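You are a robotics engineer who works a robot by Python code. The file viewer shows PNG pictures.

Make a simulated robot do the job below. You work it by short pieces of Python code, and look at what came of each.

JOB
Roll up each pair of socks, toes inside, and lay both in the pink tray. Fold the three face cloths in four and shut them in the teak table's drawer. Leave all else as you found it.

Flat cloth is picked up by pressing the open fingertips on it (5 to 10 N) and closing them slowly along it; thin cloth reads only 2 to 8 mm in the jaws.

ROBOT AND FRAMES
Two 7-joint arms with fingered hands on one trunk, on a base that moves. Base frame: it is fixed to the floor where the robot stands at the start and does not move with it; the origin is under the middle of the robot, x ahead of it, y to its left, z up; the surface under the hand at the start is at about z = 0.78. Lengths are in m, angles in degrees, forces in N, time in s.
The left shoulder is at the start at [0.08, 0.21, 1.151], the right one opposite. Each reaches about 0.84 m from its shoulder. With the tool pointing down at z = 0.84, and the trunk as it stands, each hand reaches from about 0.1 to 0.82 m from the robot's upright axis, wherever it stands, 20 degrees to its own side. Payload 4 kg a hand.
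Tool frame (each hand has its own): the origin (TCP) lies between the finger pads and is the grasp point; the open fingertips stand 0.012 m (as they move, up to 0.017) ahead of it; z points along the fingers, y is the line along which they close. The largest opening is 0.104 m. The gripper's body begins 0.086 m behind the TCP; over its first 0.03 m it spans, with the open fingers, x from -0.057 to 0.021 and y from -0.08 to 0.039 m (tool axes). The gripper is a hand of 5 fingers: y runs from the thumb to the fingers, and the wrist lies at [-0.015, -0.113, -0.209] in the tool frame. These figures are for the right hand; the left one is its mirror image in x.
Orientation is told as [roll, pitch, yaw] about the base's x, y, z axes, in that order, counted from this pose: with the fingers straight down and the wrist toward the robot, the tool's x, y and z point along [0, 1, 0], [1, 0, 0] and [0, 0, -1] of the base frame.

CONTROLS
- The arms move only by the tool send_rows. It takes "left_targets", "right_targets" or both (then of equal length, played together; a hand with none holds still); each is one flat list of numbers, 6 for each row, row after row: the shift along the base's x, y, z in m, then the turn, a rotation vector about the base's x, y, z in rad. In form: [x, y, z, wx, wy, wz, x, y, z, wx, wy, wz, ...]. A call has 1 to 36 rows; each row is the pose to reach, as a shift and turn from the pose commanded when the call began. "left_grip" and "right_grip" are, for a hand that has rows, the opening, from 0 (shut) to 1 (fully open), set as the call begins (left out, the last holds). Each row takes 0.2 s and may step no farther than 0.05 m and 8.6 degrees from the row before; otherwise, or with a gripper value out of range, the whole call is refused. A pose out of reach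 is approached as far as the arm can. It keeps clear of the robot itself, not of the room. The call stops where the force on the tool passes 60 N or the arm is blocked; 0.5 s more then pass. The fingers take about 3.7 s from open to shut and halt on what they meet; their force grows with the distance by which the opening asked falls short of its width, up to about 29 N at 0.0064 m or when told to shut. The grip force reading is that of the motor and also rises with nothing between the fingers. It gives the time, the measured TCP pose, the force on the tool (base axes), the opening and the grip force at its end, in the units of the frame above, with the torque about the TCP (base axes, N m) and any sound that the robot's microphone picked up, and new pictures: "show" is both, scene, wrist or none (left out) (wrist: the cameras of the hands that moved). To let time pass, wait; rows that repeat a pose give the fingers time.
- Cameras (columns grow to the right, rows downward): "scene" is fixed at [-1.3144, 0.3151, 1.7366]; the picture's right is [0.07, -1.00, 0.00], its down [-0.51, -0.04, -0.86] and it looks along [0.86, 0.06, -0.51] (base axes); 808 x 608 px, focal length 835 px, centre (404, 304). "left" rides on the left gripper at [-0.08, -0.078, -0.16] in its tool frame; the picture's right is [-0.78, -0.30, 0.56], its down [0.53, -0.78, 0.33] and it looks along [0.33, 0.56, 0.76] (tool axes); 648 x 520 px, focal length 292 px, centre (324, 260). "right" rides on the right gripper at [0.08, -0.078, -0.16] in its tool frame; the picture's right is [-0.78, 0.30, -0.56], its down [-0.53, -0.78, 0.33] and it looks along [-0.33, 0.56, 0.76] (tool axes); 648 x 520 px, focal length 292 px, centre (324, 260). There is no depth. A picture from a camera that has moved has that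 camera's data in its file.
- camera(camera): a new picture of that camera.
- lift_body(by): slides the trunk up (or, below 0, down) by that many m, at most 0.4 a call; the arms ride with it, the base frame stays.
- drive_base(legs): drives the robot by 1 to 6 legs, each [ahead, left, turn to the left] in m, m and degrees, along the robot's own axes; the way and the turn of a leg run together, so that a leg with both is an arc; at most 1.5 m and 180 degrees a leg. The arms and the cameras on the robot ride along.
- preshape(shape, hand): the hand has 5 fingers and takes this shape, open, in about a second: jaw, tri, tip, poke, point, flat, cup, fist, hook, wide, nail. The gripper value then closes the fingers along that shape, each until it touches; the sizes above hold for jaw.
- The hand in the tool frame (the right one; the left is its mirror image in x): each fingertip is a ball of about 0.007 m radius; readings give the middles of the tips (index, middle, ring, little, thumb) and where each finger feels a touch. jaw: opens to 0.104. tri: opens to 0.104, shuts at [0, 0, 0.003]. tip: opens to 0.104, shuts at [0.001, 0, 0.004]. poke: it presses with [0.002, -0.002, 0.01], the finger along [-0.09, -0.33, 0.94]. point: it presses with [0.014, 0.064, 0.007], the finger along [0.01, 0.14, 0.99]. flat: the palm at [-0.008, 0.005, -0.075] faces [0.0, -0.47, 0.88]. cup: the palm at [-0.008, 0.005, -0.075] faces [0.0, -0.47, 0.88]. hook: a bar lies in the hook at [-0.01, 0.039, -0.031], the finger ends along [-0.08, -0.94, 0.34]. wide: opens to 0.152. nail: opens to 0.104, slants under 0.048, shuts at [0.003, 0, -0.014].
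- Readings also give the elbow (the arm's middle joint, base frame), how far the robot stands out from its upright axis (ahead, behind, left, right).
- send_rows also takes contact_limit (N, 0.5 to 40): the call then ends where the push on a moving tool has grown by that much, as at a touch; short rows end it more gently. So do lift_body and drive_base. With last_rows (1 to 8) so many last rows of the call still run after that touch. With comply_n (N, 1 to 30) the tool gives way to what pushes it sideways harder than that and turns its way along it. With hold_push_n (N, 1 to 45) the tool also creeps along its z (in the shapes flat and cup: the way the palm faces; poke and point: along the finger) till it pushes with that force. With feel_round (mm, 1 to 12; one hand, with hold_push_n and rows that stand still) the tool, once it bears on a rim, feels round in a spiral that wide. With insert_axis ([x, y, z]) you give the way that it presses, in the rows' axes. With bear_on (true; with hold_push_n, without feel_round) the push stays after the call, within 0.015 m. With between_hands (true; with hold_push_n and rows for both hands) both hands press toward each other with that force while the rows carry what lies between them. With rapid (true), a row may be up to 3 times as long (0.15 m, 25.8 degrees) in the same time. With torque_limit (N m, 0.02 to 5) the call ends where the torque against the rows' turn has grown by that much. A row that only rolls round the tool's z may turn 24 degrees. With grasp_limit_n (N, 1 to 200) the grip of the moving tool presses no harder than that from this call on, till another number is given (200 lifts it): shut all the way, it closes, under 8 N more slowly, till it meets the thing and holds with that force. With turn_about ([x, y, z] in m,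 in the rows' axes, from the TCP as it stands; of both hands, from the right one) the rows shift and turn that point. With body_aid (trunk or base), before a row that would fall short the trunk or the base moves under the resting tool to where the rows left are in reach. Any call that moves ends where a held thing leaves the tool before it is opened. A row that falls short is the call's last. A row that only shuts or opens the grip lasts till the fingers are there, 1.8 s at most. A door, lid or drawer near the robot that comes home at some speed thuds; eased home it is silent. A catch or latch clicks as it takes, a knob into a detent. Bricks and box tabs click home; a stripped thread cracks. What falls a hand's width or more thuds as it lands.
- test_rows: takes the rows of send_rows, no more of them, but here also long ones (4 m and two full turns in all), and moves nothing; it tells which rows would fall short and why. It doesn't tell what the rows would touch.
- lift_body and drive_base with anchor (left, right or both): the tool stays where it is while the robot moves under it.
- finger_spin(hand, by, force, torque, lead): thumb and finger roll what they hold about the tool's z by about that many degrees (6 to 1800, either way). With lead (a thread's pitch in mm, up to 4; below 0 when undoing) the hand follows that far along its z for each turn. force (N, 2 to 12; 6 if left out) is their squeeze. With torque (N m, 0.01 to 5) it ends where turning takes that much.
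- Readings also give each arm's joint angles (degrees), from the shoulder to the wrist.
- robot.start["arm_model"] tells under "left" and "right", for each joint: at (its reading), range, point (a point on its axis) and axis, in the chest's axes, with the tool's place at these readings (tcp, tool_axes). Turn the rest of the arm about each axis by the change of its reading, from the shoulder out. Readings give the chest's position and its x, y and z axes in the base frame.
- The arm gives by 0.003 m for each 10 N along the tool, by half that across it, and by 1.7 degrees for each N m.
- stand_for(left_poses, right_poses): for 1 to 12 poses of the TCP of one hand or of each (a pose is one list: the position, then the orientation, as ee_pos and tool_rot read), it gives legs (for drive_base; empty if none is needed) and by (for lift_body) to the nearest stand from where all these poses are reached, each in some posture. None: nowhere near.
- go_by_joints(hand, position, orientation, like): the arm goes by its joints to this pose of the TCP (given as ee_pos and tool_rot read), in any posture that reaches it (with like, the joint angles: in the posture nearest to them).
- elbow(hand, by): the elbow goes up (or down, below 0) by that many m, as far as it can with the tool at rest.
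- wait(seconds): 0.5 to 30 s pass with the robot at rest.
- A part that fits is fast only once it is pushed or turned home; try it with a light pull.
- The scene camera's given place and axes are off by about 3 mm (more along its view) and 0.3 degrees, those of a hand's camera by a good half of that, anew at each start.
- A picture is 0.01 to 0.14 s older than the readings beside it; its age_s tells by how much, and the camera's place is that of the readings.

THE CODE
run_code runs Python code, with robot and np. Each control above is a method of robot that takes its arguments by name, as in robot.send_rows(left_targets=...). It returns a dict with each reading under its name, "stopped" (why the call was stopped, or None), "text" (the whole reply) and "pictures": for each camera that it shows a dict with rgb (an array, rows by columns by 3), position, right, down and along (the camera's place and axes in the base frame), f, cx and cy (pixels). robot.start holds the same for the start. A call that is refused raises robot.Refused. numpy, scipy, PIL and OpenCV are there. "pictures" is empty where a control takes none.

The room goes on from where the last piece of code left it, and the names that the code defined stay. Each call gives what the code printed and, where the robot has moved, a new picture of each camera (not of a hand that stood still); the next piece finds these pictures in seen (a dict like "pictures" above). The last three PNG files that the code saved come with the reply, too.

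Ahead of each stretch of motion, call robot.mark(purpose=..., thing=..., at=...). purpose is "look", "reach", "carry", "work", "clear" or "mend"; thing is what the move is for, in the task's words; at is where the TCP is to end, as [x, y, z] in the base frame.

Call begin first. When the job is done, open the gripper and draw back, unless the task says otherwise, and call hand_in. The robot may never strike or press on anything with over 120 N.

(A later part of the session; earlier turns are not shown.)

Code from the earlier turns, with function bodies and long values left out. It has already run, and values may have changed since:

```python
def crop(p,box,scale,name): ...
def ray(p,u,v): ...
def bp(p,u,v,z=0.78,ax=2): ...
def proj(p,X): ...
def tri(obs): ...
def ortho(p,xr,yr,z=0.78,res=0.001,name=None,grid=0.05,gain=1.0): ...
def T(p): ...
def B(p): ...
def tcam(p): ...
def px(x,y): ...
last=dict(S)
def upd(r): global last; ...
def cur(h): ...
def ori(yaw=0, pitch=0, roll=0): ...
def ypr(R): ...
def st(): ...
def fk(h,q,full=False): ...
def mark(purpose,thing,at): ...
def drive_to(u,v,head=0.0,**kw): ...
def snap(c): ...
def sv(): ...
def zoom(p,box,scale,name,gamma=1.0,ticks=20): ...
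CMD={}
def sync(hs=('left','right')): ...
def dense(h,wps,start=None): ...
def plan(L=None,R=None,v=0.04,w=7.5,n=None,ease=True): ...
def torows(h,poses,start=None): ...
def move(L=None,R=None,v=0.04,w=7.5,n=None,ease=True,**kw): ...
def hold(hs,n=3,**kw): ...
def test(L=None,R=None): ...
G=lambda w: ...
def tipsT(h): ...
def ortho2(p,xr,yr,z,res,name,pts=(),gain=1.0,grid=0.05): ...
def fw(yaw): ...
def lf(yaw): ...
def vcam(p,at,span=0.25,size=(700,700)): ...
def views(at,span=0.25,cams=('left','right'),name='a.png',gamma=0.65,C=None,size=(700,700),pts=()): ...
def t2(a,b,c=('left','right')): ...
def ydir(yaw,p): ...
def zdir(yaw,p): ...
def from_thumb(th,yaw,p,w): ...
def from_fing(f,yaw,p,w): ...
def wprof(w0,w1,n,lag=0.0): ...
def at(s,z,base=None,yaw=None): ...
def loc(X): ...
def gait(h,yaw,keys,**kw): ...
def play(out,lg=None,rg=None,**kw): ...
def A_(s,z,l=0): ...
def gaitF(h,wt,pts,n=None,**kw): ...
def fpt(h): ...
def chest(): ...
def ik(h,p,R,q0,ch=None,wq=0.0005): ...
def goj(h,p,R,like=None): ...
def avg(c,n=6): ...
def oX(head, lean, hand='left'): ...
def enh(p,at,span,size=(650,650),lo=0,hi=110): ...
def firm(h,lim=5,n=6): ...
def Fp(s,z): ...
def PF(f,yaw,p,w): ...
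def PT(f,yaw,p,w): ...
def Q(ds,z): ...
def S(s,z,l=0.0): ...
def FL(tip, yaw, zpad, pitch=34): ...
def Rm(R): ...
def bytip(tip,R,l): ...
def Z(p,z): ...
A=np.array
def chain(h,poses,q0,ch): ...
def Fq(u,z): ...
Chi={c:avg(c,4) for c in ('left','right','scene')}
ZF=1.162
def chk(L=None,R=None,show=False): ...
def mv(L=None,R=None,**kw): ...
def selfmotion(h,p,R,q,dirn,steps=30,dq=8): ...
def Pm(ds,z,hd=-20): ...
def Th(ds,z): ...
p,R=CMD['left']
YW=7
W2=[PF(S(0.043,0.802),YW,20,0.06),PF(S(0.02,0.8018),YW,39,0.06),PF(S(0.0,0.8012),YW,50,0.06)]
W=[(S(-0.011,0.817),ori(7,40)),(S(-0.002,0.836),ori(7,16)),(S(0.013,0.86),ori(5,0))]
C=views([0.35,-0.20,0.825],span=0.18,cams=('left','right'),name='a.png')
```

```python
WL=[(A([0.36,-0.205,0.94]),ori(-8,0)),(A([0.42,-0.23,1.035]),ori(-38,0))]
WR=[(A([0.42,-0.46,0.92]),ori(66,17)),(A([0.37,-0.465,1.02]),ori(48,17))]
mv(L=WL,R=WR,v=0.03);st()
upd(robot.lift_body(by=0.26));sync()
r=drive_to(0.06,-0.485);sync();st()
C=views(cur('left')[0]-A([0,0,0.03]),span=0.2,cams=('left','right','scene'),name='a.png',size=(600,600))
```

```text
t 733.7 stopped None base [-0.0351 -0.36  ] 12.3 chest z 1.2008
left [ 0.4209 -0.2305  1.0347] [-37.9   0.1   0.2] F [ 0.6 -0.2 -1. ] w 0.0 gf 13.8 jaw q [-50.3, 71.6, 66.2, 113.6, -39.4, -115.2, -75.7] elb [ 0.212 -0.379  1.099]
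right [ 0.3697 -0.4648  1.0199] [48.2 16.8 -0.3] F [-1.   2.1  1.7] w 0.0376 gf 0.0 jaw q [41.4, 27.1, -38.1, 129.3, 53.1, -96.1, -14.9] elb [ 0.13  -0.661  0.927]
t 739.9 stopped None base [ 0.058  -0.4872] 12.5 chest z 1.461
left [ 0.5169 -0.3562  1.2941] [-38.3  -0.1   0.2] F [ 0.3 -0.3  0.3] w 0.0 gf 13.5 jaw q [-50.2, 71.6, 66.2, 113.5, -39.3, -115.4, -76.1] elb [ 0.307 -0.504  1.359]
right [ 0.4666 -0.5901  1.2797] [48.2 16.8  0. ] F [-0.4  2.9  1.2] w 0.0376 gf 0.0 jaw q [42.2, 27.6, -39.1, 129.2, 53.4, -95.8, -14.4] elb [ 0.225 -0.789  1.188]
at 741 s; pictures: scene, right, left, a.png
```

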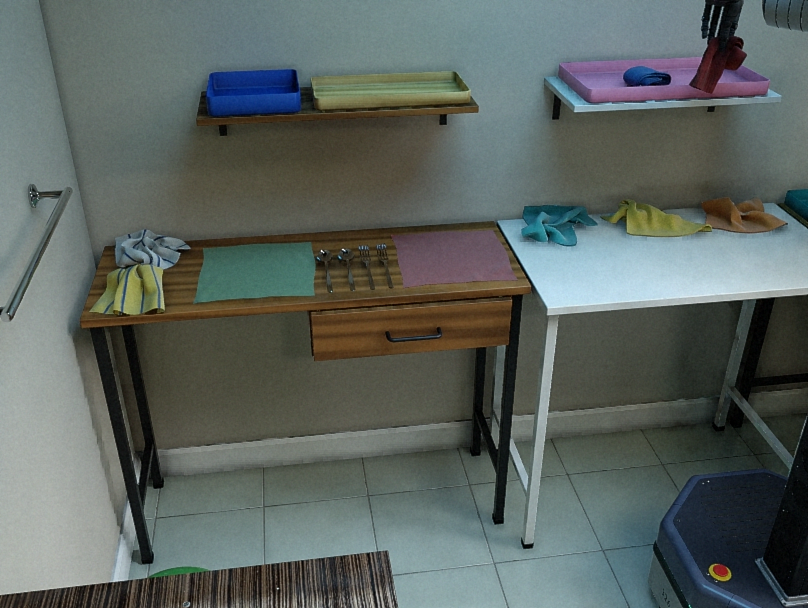

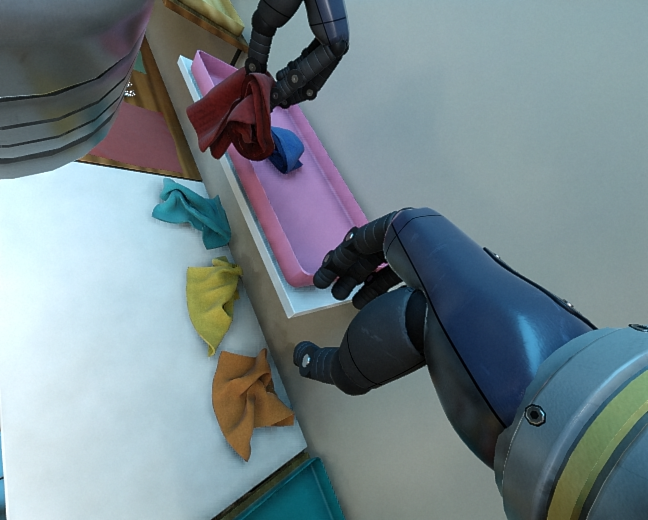

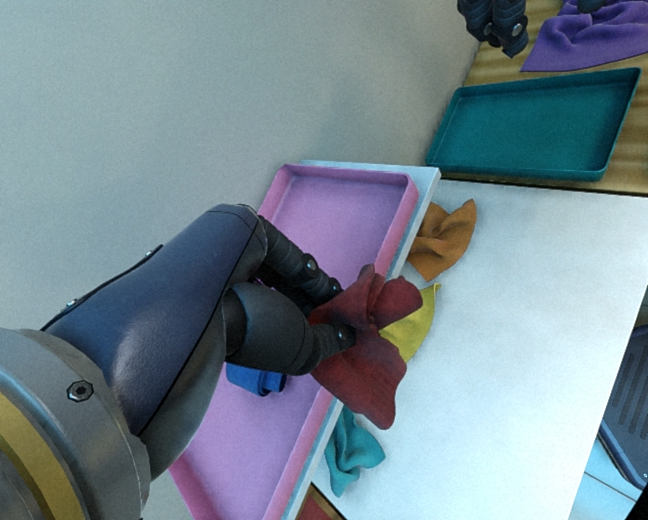

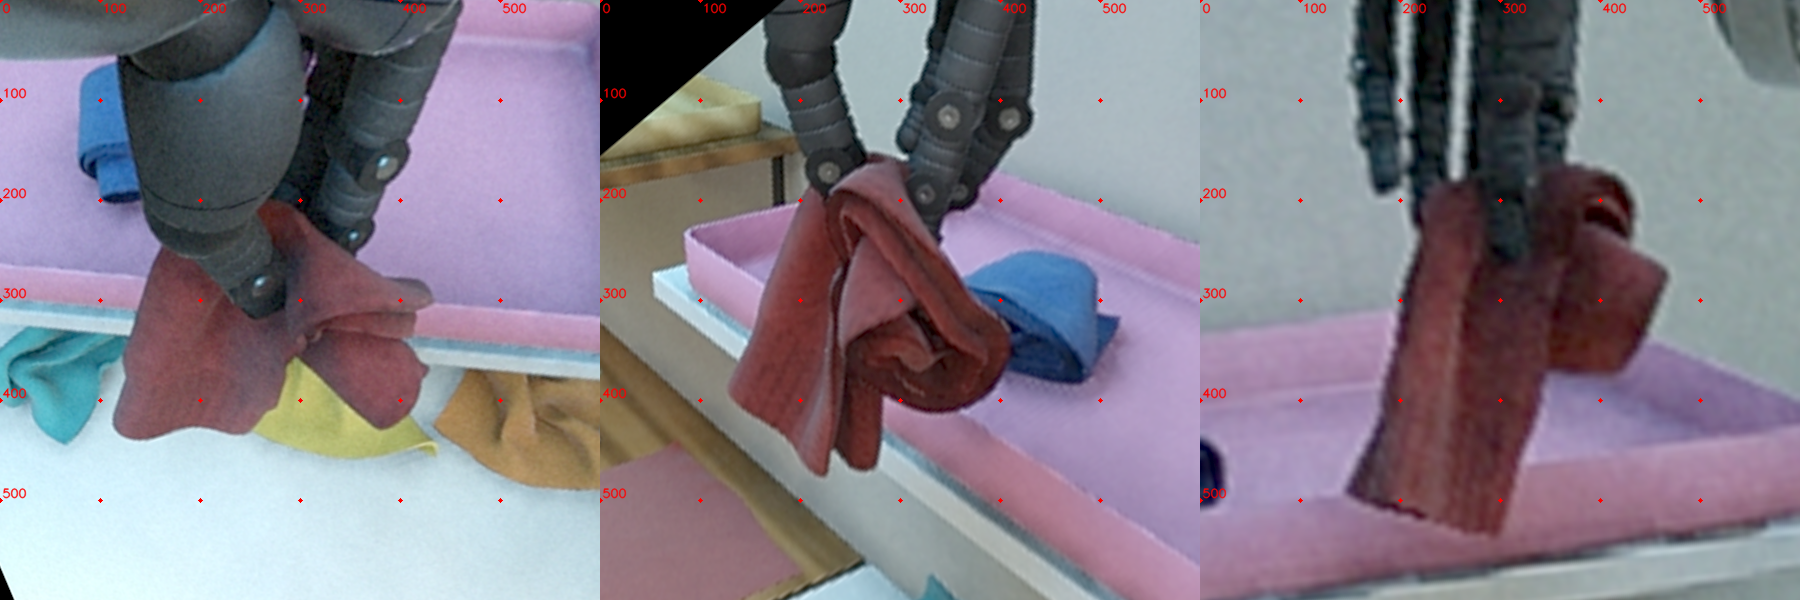

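```python
YW=-75;p0=A([0.648,-0.378,ZF])
WL=[(A([0.56,-0.375,1.305]),ori(-50,6)),(A([0.63,-0.41,1.305]),ori(-68,18)),(S(0.052,1.28),ori(YW,26)),(S(0.05,ZF+0.086),ori(YW,28))]
W2=[(S(0.03,ZF+0.071),ori(YW,22)),(S(0.008,ZF+0.06),ori(YW,8))]
W3=[(S(-0.002,ZF+0.054),ori(YW,-12)),(S(0.004,ZF+0.05),ori(YW,-28)),(S(0.02,ZF+0.046),ori(YW,-40)),(S(0.042,ZF+0.038),ori(YW,-49))]
chk(L=WL+W2+W3)
mark('carry','red socks',W3[-1][0])
move(L=WL,v=0.022);st()
C=views(S(0.04,1.21),span=0.22,cams=('left','right','scene'),name='a.png',size=(600,600))
```

```text
t 743.8 stopped None base [ 0.0579 -0.4871] 12.5 chest z 1.4597
left [ 0.6593 -0.424   1.2474] [-74.8  28.   -0.2] F [-1.9 -1.2  0. ] w 0.0 gf 14.3 jaw q [-26.6, 83.8, 97.7, 63.9, -27.4, -106.1, -109.1] elb [ 0.398 -0.425  1.43 ]
right [ 0.4651 -0.5879  1.2803] [48.2 16.8 -0.1] F [-1.5  3.   0.1] w 0.0376 gf 0.1 jaw q [42.1, 27.9, -38.9, 129.3, 53.6, -95.9, -14.0] elb [ 0.227 -0.789  1.187]
at 744 s; pictures: scene, left, a.png
```

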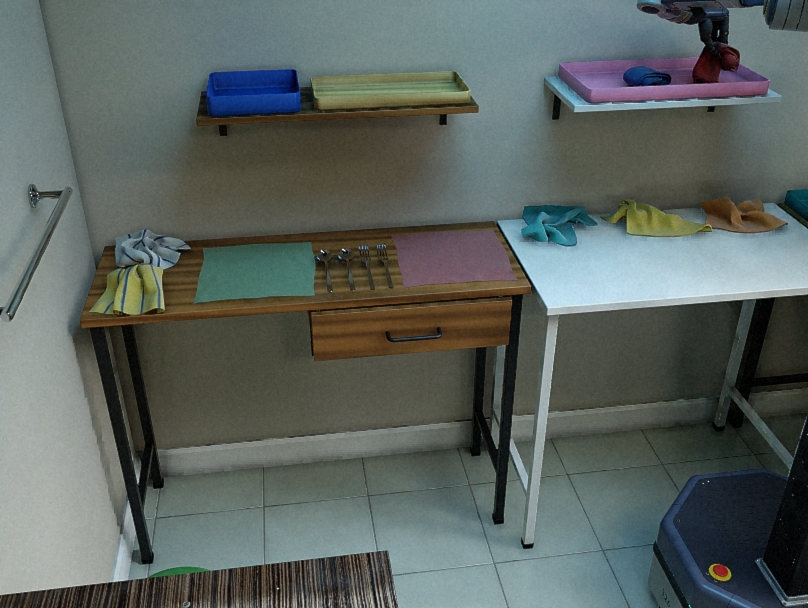

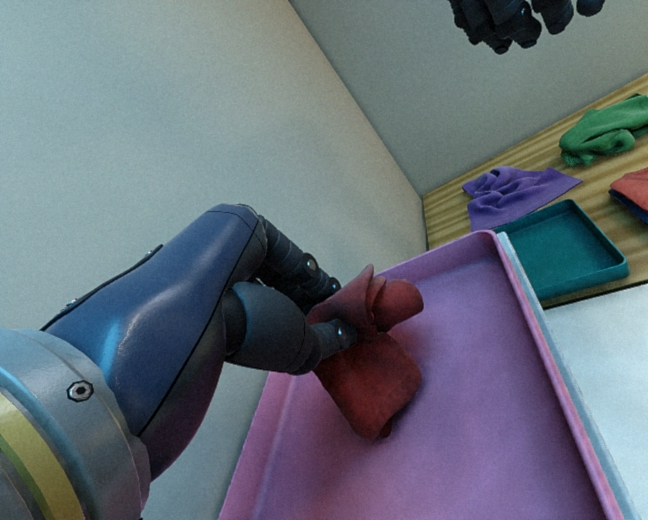

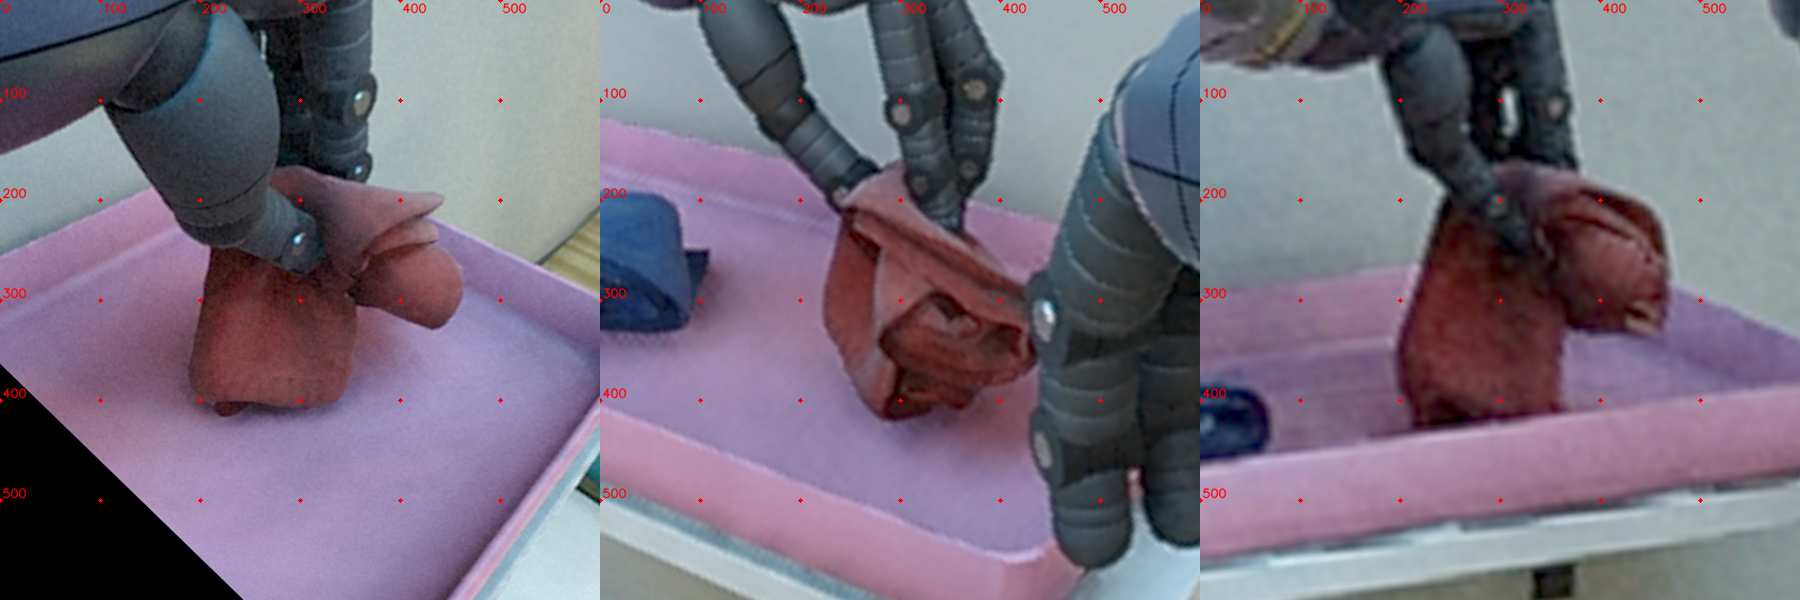

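```python
mark('work','red socks',W3[-1][0])
move(L=W2+W3[:1],v=0.01,w=6);st()
C=views(S(0.03,1.2),span=0.2,cams=('left','right','scene'),name='a.png',size=(600,600))
```

```text
t 746.9 stopped None base [ 0.0579 -0.4871] 12.5 chest z 1.4603
left [ 0.6465 -0.3739  1.2158] [-75.  -11.9  -0.1] F [ 0.6 -0.9 -0.2] w 0.0 gf 14.3 jaw q [-32.2, 80.6, 76.7, 59.4, -49.9, -100.2, -96.7] elb [ 0.38  -0.448  1.407]
right [ 0.4651 -0.5882  1.2803] [48.2 16.8 -0.1] F [-1.6  3.   0.5] w 0.0376 gf 0.1 jaw q [42.2, 27.7, -39.0, 129.3, 53.5, -95.9, -14.1] elb [ 0.226 -0.789  1.188]
at 747 s; pictures: scene, left, a.png
```

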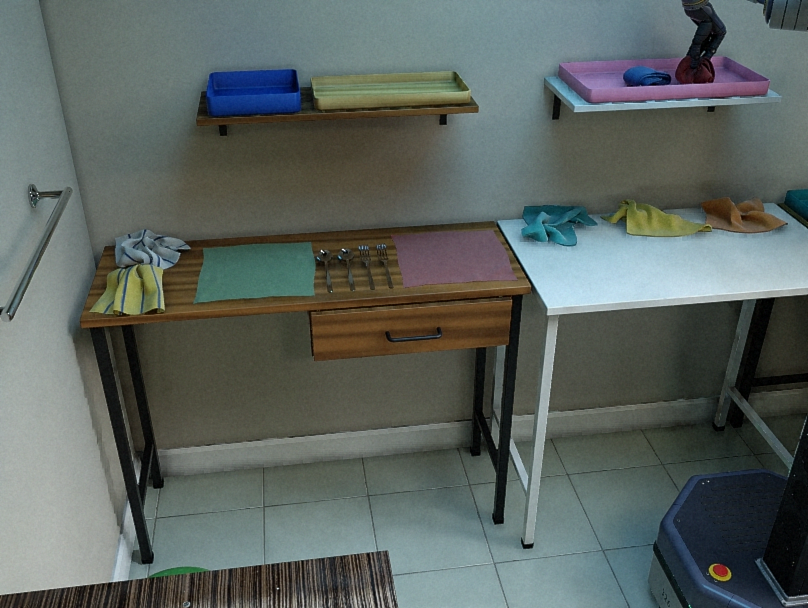

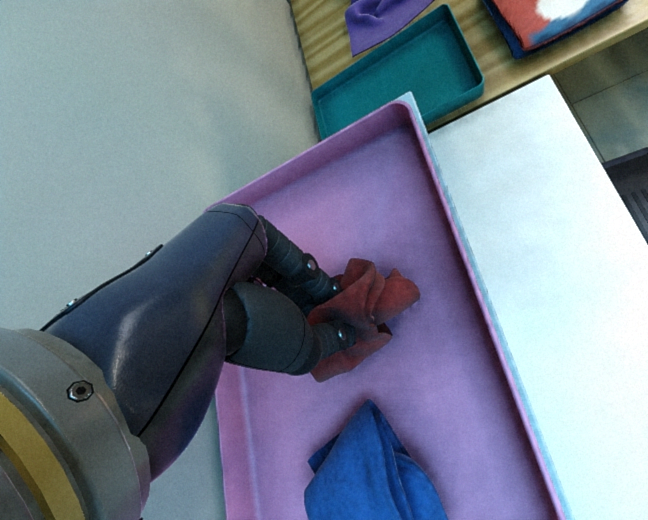

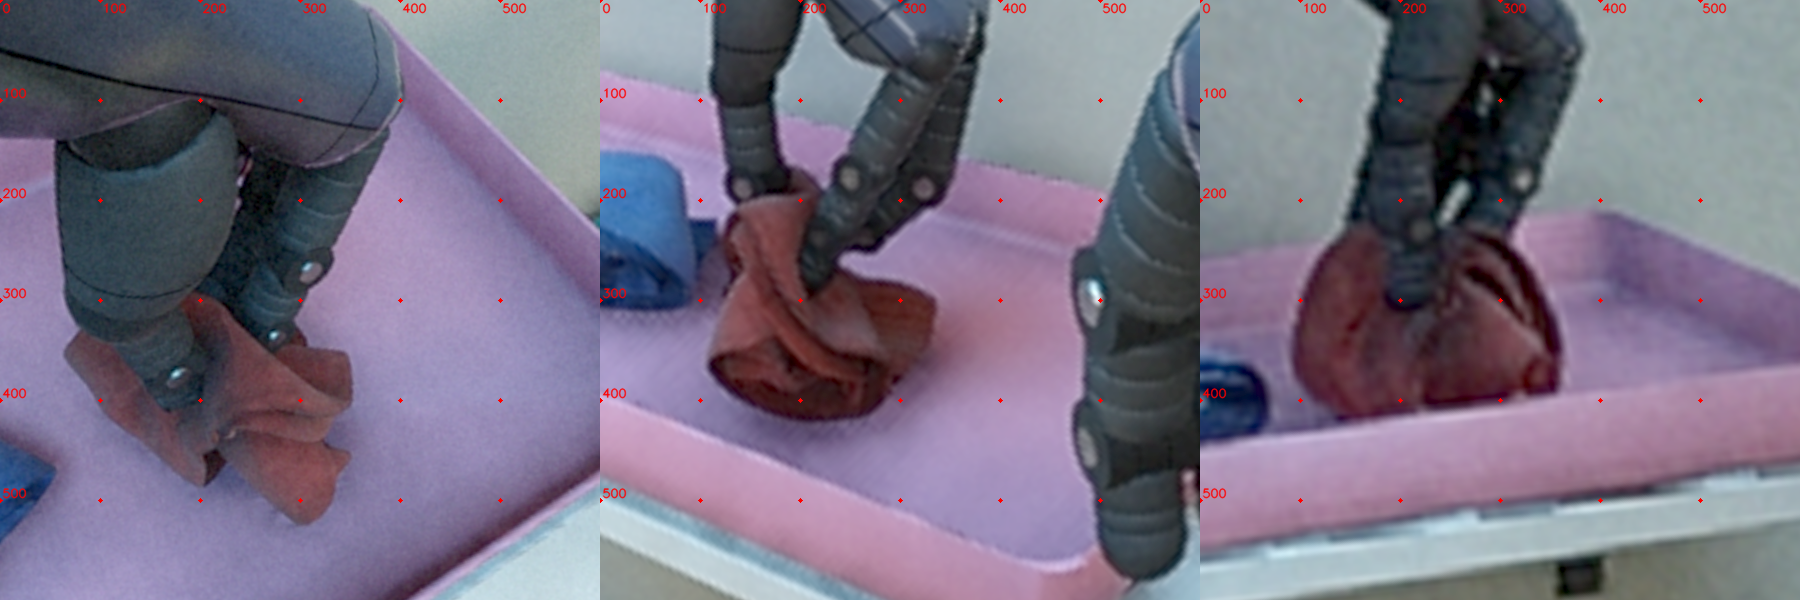

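```python
W3=[(S(0.01,ZF+0.053),ori(YW,-28)),(S(0.03,ZF+0.048),ori(YW,-40)),(S(0.052,ZF+0.040),ori(YW,-48))]
mv(L=W3,v=0.01,w=6);st()
C=views(S(0.04,1.19),span=0.2,cams=('left','right','scene'),name='a.png',size=(600,600))
```

```text
t 749.8 stopped None base [ 0.0578 -0.4871] 12.5 chest z 1.4613
left [ 0.6615 -0.427   1.2016] [-74.8 -47.8   0.2] F [ 0.6 -1.  -0.6] w 0.0 gf 13.8 jaw q [-24.9, 85.3, 61.0, 6.2, -69.7, -94.2, -55.8] elb [ 0.403 -0.415  1.427]
right [ 0.4649 -0.5883  1.2803] [48.2 16.8 -0.1] F [-1.6  3.   0.5] w 0.0376 gf 0.1 jaw q [42.3, 27.4, -39.1, 129.4, 53.4, -95.8, -14.4] elb [ 0.225 -0.788  1.188]
at 752 s; pictures: scene, left, a.png
```

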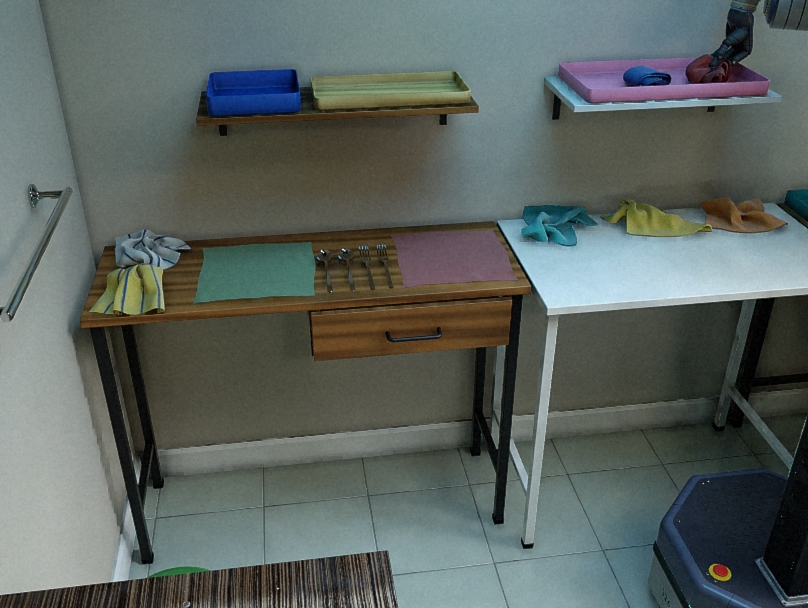

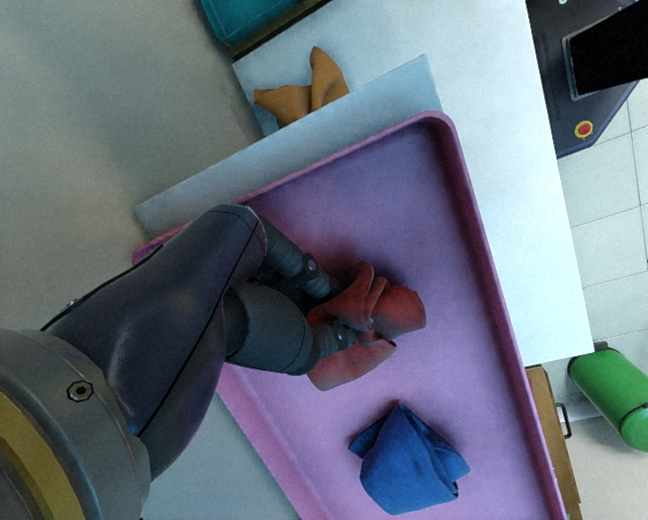

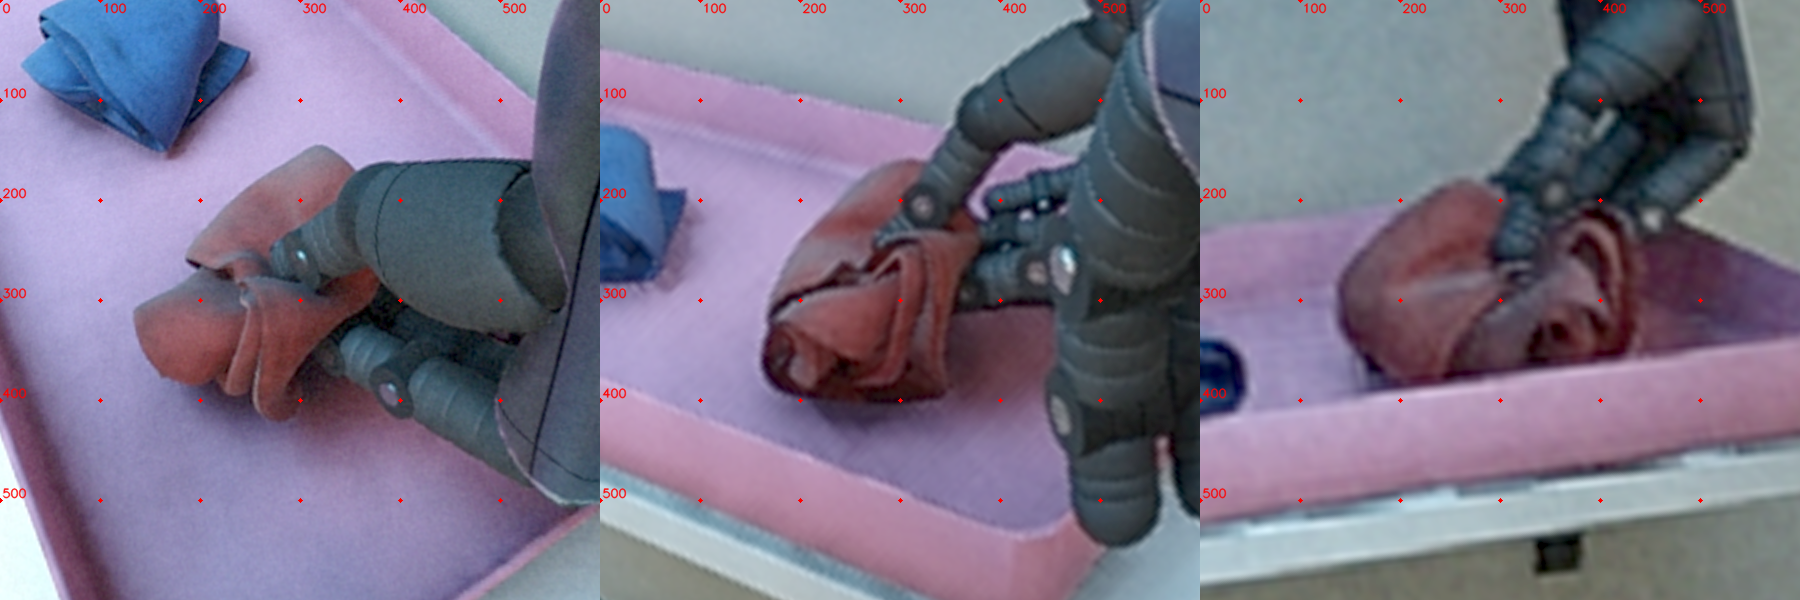

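```python
p,R=CMD['left'];th=p-0.012*ydir(YW,-48)+0.003*zdir(YW,-48);print(th)
def Th(ds,dz): return Z(th+ds*fw(YW),ZF+dz)
gait('left',YW,[(0.045,[(Th(0.001,0.048),-33),(Th(0.002,0.046),-14),(Th(0.003,0.040),4),(Th(0.004,0.032),16)])],grasp_limit_n=200);st();print(tipsT('left'))
C=views(S(0.04,1.18),span=0.2,cams=('left','right','scene'),name='a.png',size=(600,600))
```

```text
[ 0.6588 -0.4183  1.2089]
t 759.7 stopped None base [ 0.0579 -0.4871] 12.5 chest z 1.461
left [ 0.6656 -0.4467  1.206 ] [-75.1  16.    0.1] F [-0.7 -1.6  0.6] w 0.0445 gf 0.0 jaw q [-31.1, 80.1, 92.0, 59.5, -31.1, -97.1, -104.3] elb [ 0.382 -0.444  1.41 ]
right [ 0.4649 -0.5877  1.2804] [48.2 16.8 -0.1] F [-2.   2.8  0.6] w 0.0376 gf 0.1 jaw q [42.2, 27.5, -39.1, 129.3, 53.4, -95.8, -14.3] elb [ 0.225 -0.788  1.188]
[[ 0.6672 -0.4759  1.2107]
 [ 0.6844 -0.4719  1.2103]
 [ 0.7003 -0.467   1.2151]
 [ 0.7135 -0.4625  1.2264]
 [ 0.6582 -0.4183  1.1944]]
at 760 s; pictures: scene, left, a.png
```

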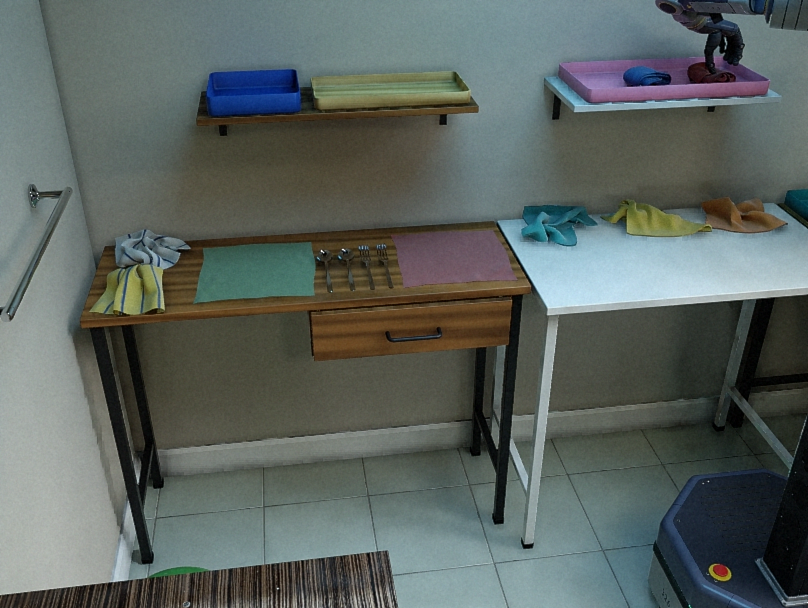

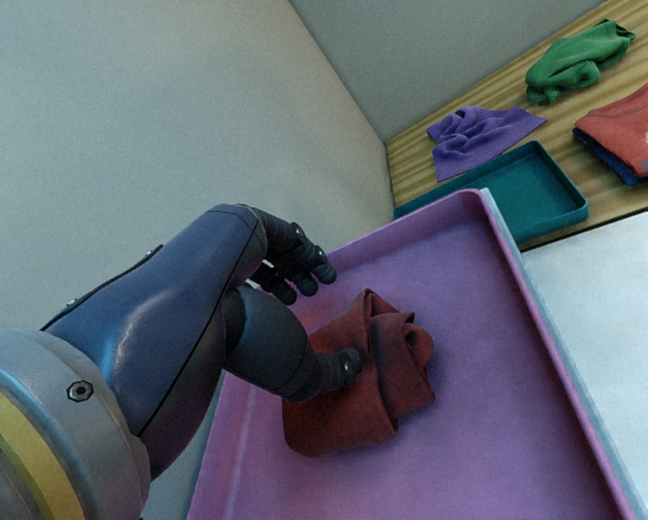

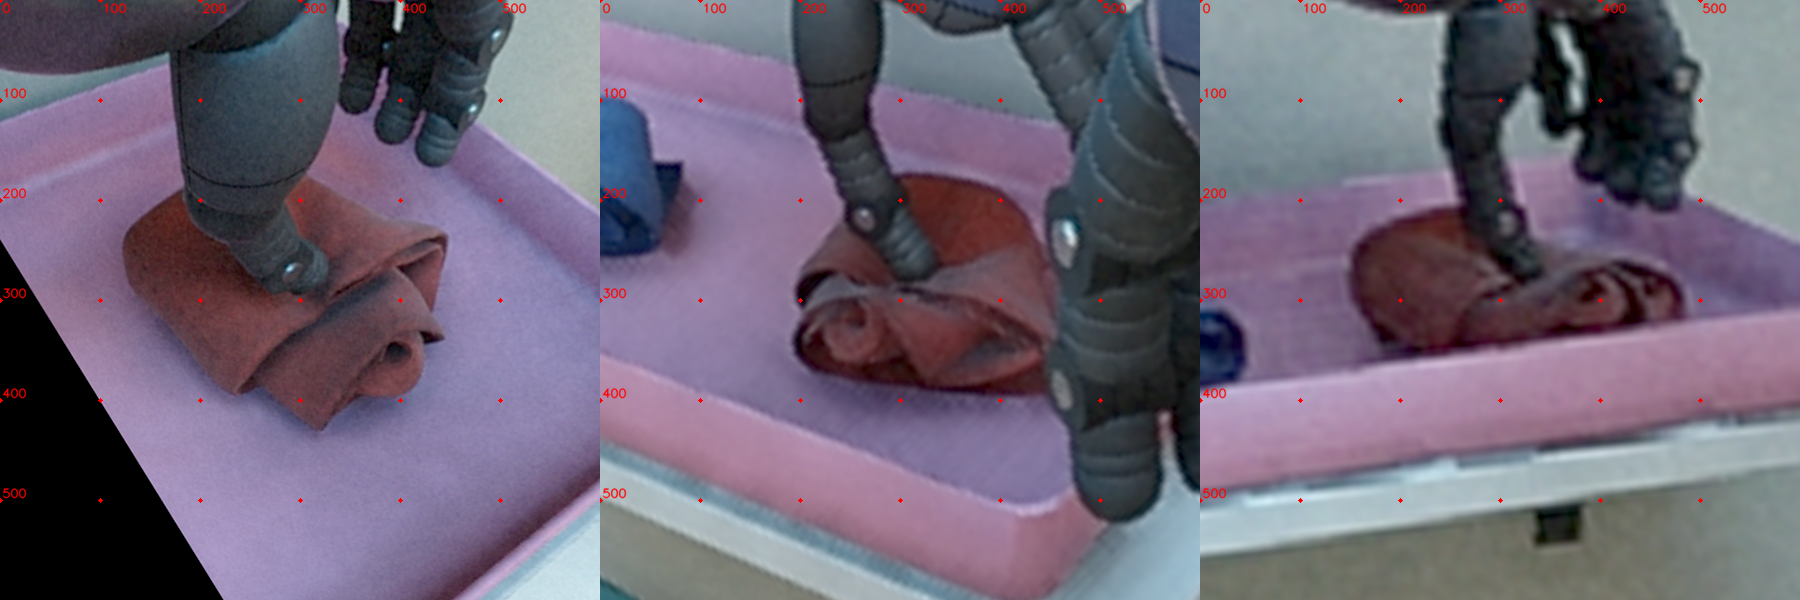

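```python
p,R=CMD['left']
mark('clear','red socks',p+A([0,0,0.06]))
mv(L=[(p+A([0,0,0.025]),R),(p+A([0,0,0.06]),R)],v=0.014);st()
C=views(S(0.04,1.18),span=0.2,cams=('left','right','scene'),name='a.png',size=(600,600))
ortho2(C['left'],(0.56,0.78),(-0.53,-0.31),1.18,0.0004,'b.png',gain=1.6,grid=0.02);
```

```text
t 761.6 stopped None base [ 0.0579 -0.4871] 12.5 chest z 1.4613
left [ 0.666  -0.4477  1.2652] [-75.   16.2  -0.2] F [-1.1 -1.1 -2. ] w 0.0447 gf 0.1 jaw q [-31.7, 86.2, 89.4, 61.5, -34.2, -101.3, -100.2] elb [ 0.385 -0.448  1.441]
right [ 0.465  -0.5881  1.2803] [48.2 16.8 -0.1] F [-1.7  2.3  0.3] w 0.0376 gf 0.0 jaw q [42.2, 27.5, -39.1, 129.3, 53.4, -95.8, -14.3] elb [ 0.225 -0.788  1.188]
at 762 s; pictures: scene, left, a.png, b.png
```

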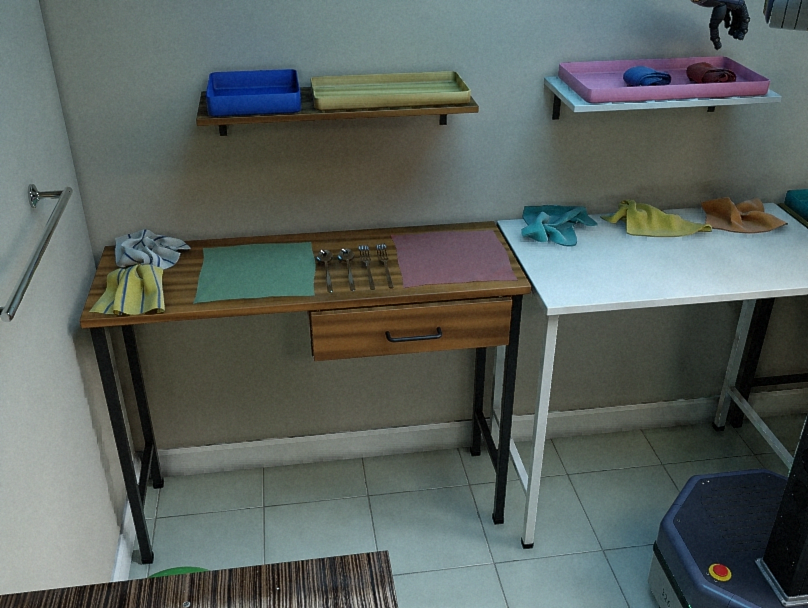

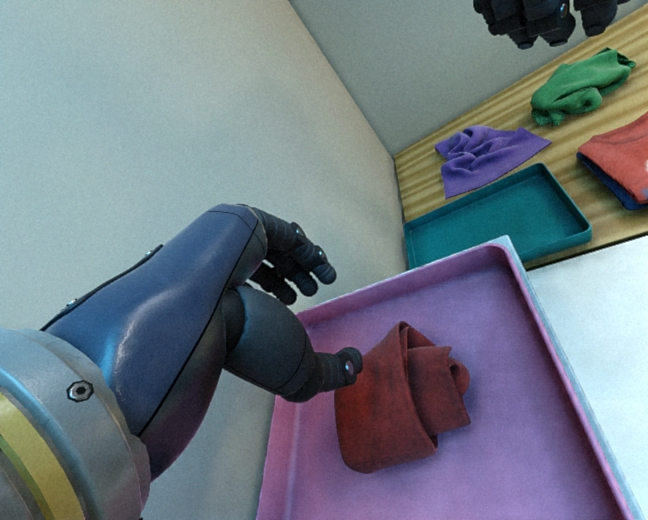

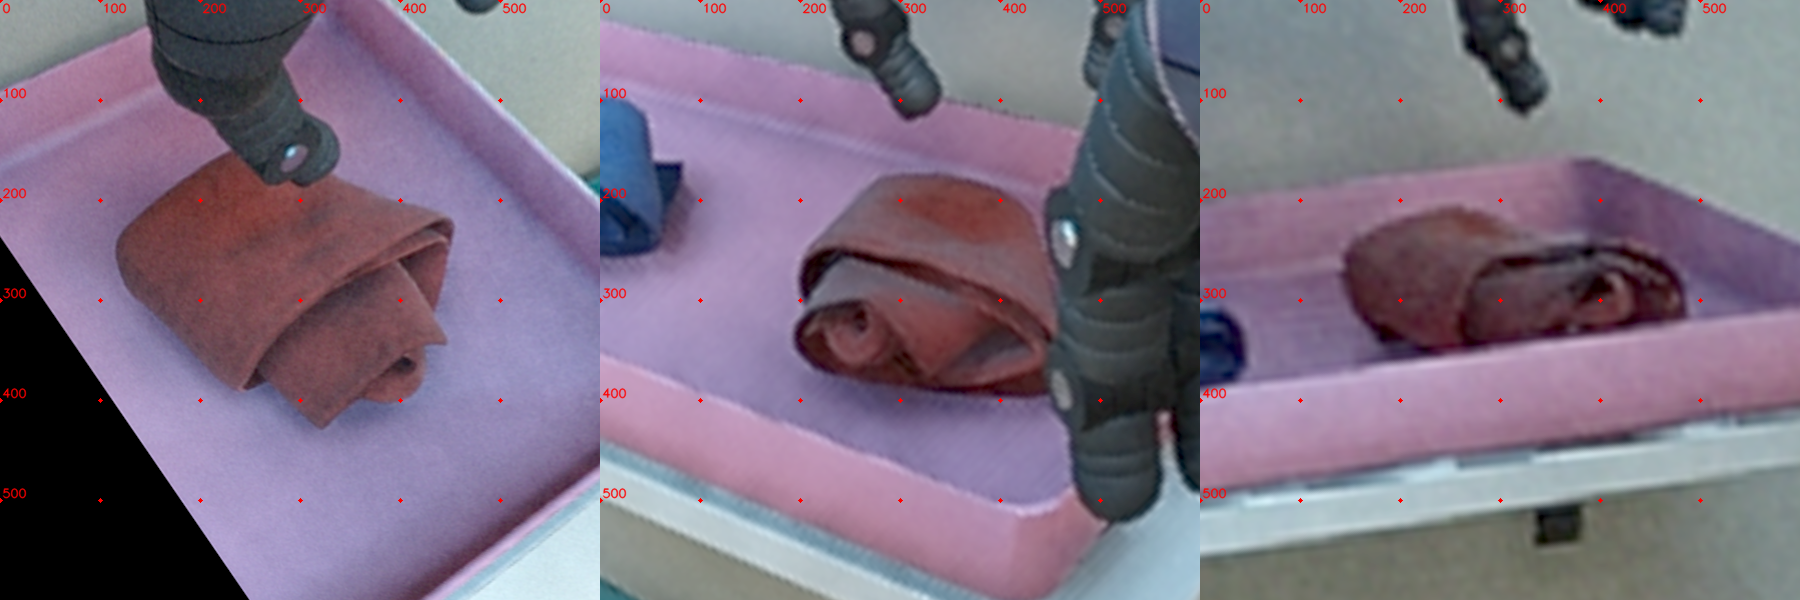

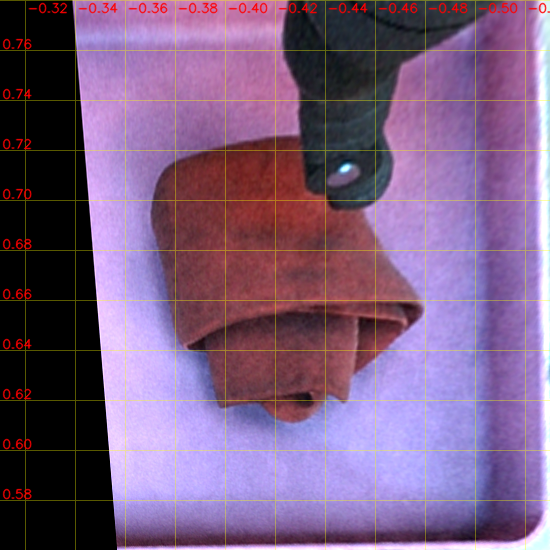

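```python
C3={'r':avg('right',6),'s':avg('scene',8),'h':Chi['right']}
views([0.69,-0.09,0.80],span=0.32,cams=('h','r','s'),name='a.png',C=C3,size=(600,600),gamma=0.8)
views([0.69,-0.37,0.80],span=0.32,cams=('h','r','s'),name='b.png',C=C3,size=(600,600),gamma=0.8)
views([0.69,-0.60,0.80],span=0.32,cams=('h','r','s'),name='c.png',C=C3,size=(600,600),gamma=0.8);
```

```text
at 762 s; pictures: a.png, b.png, c.png
```

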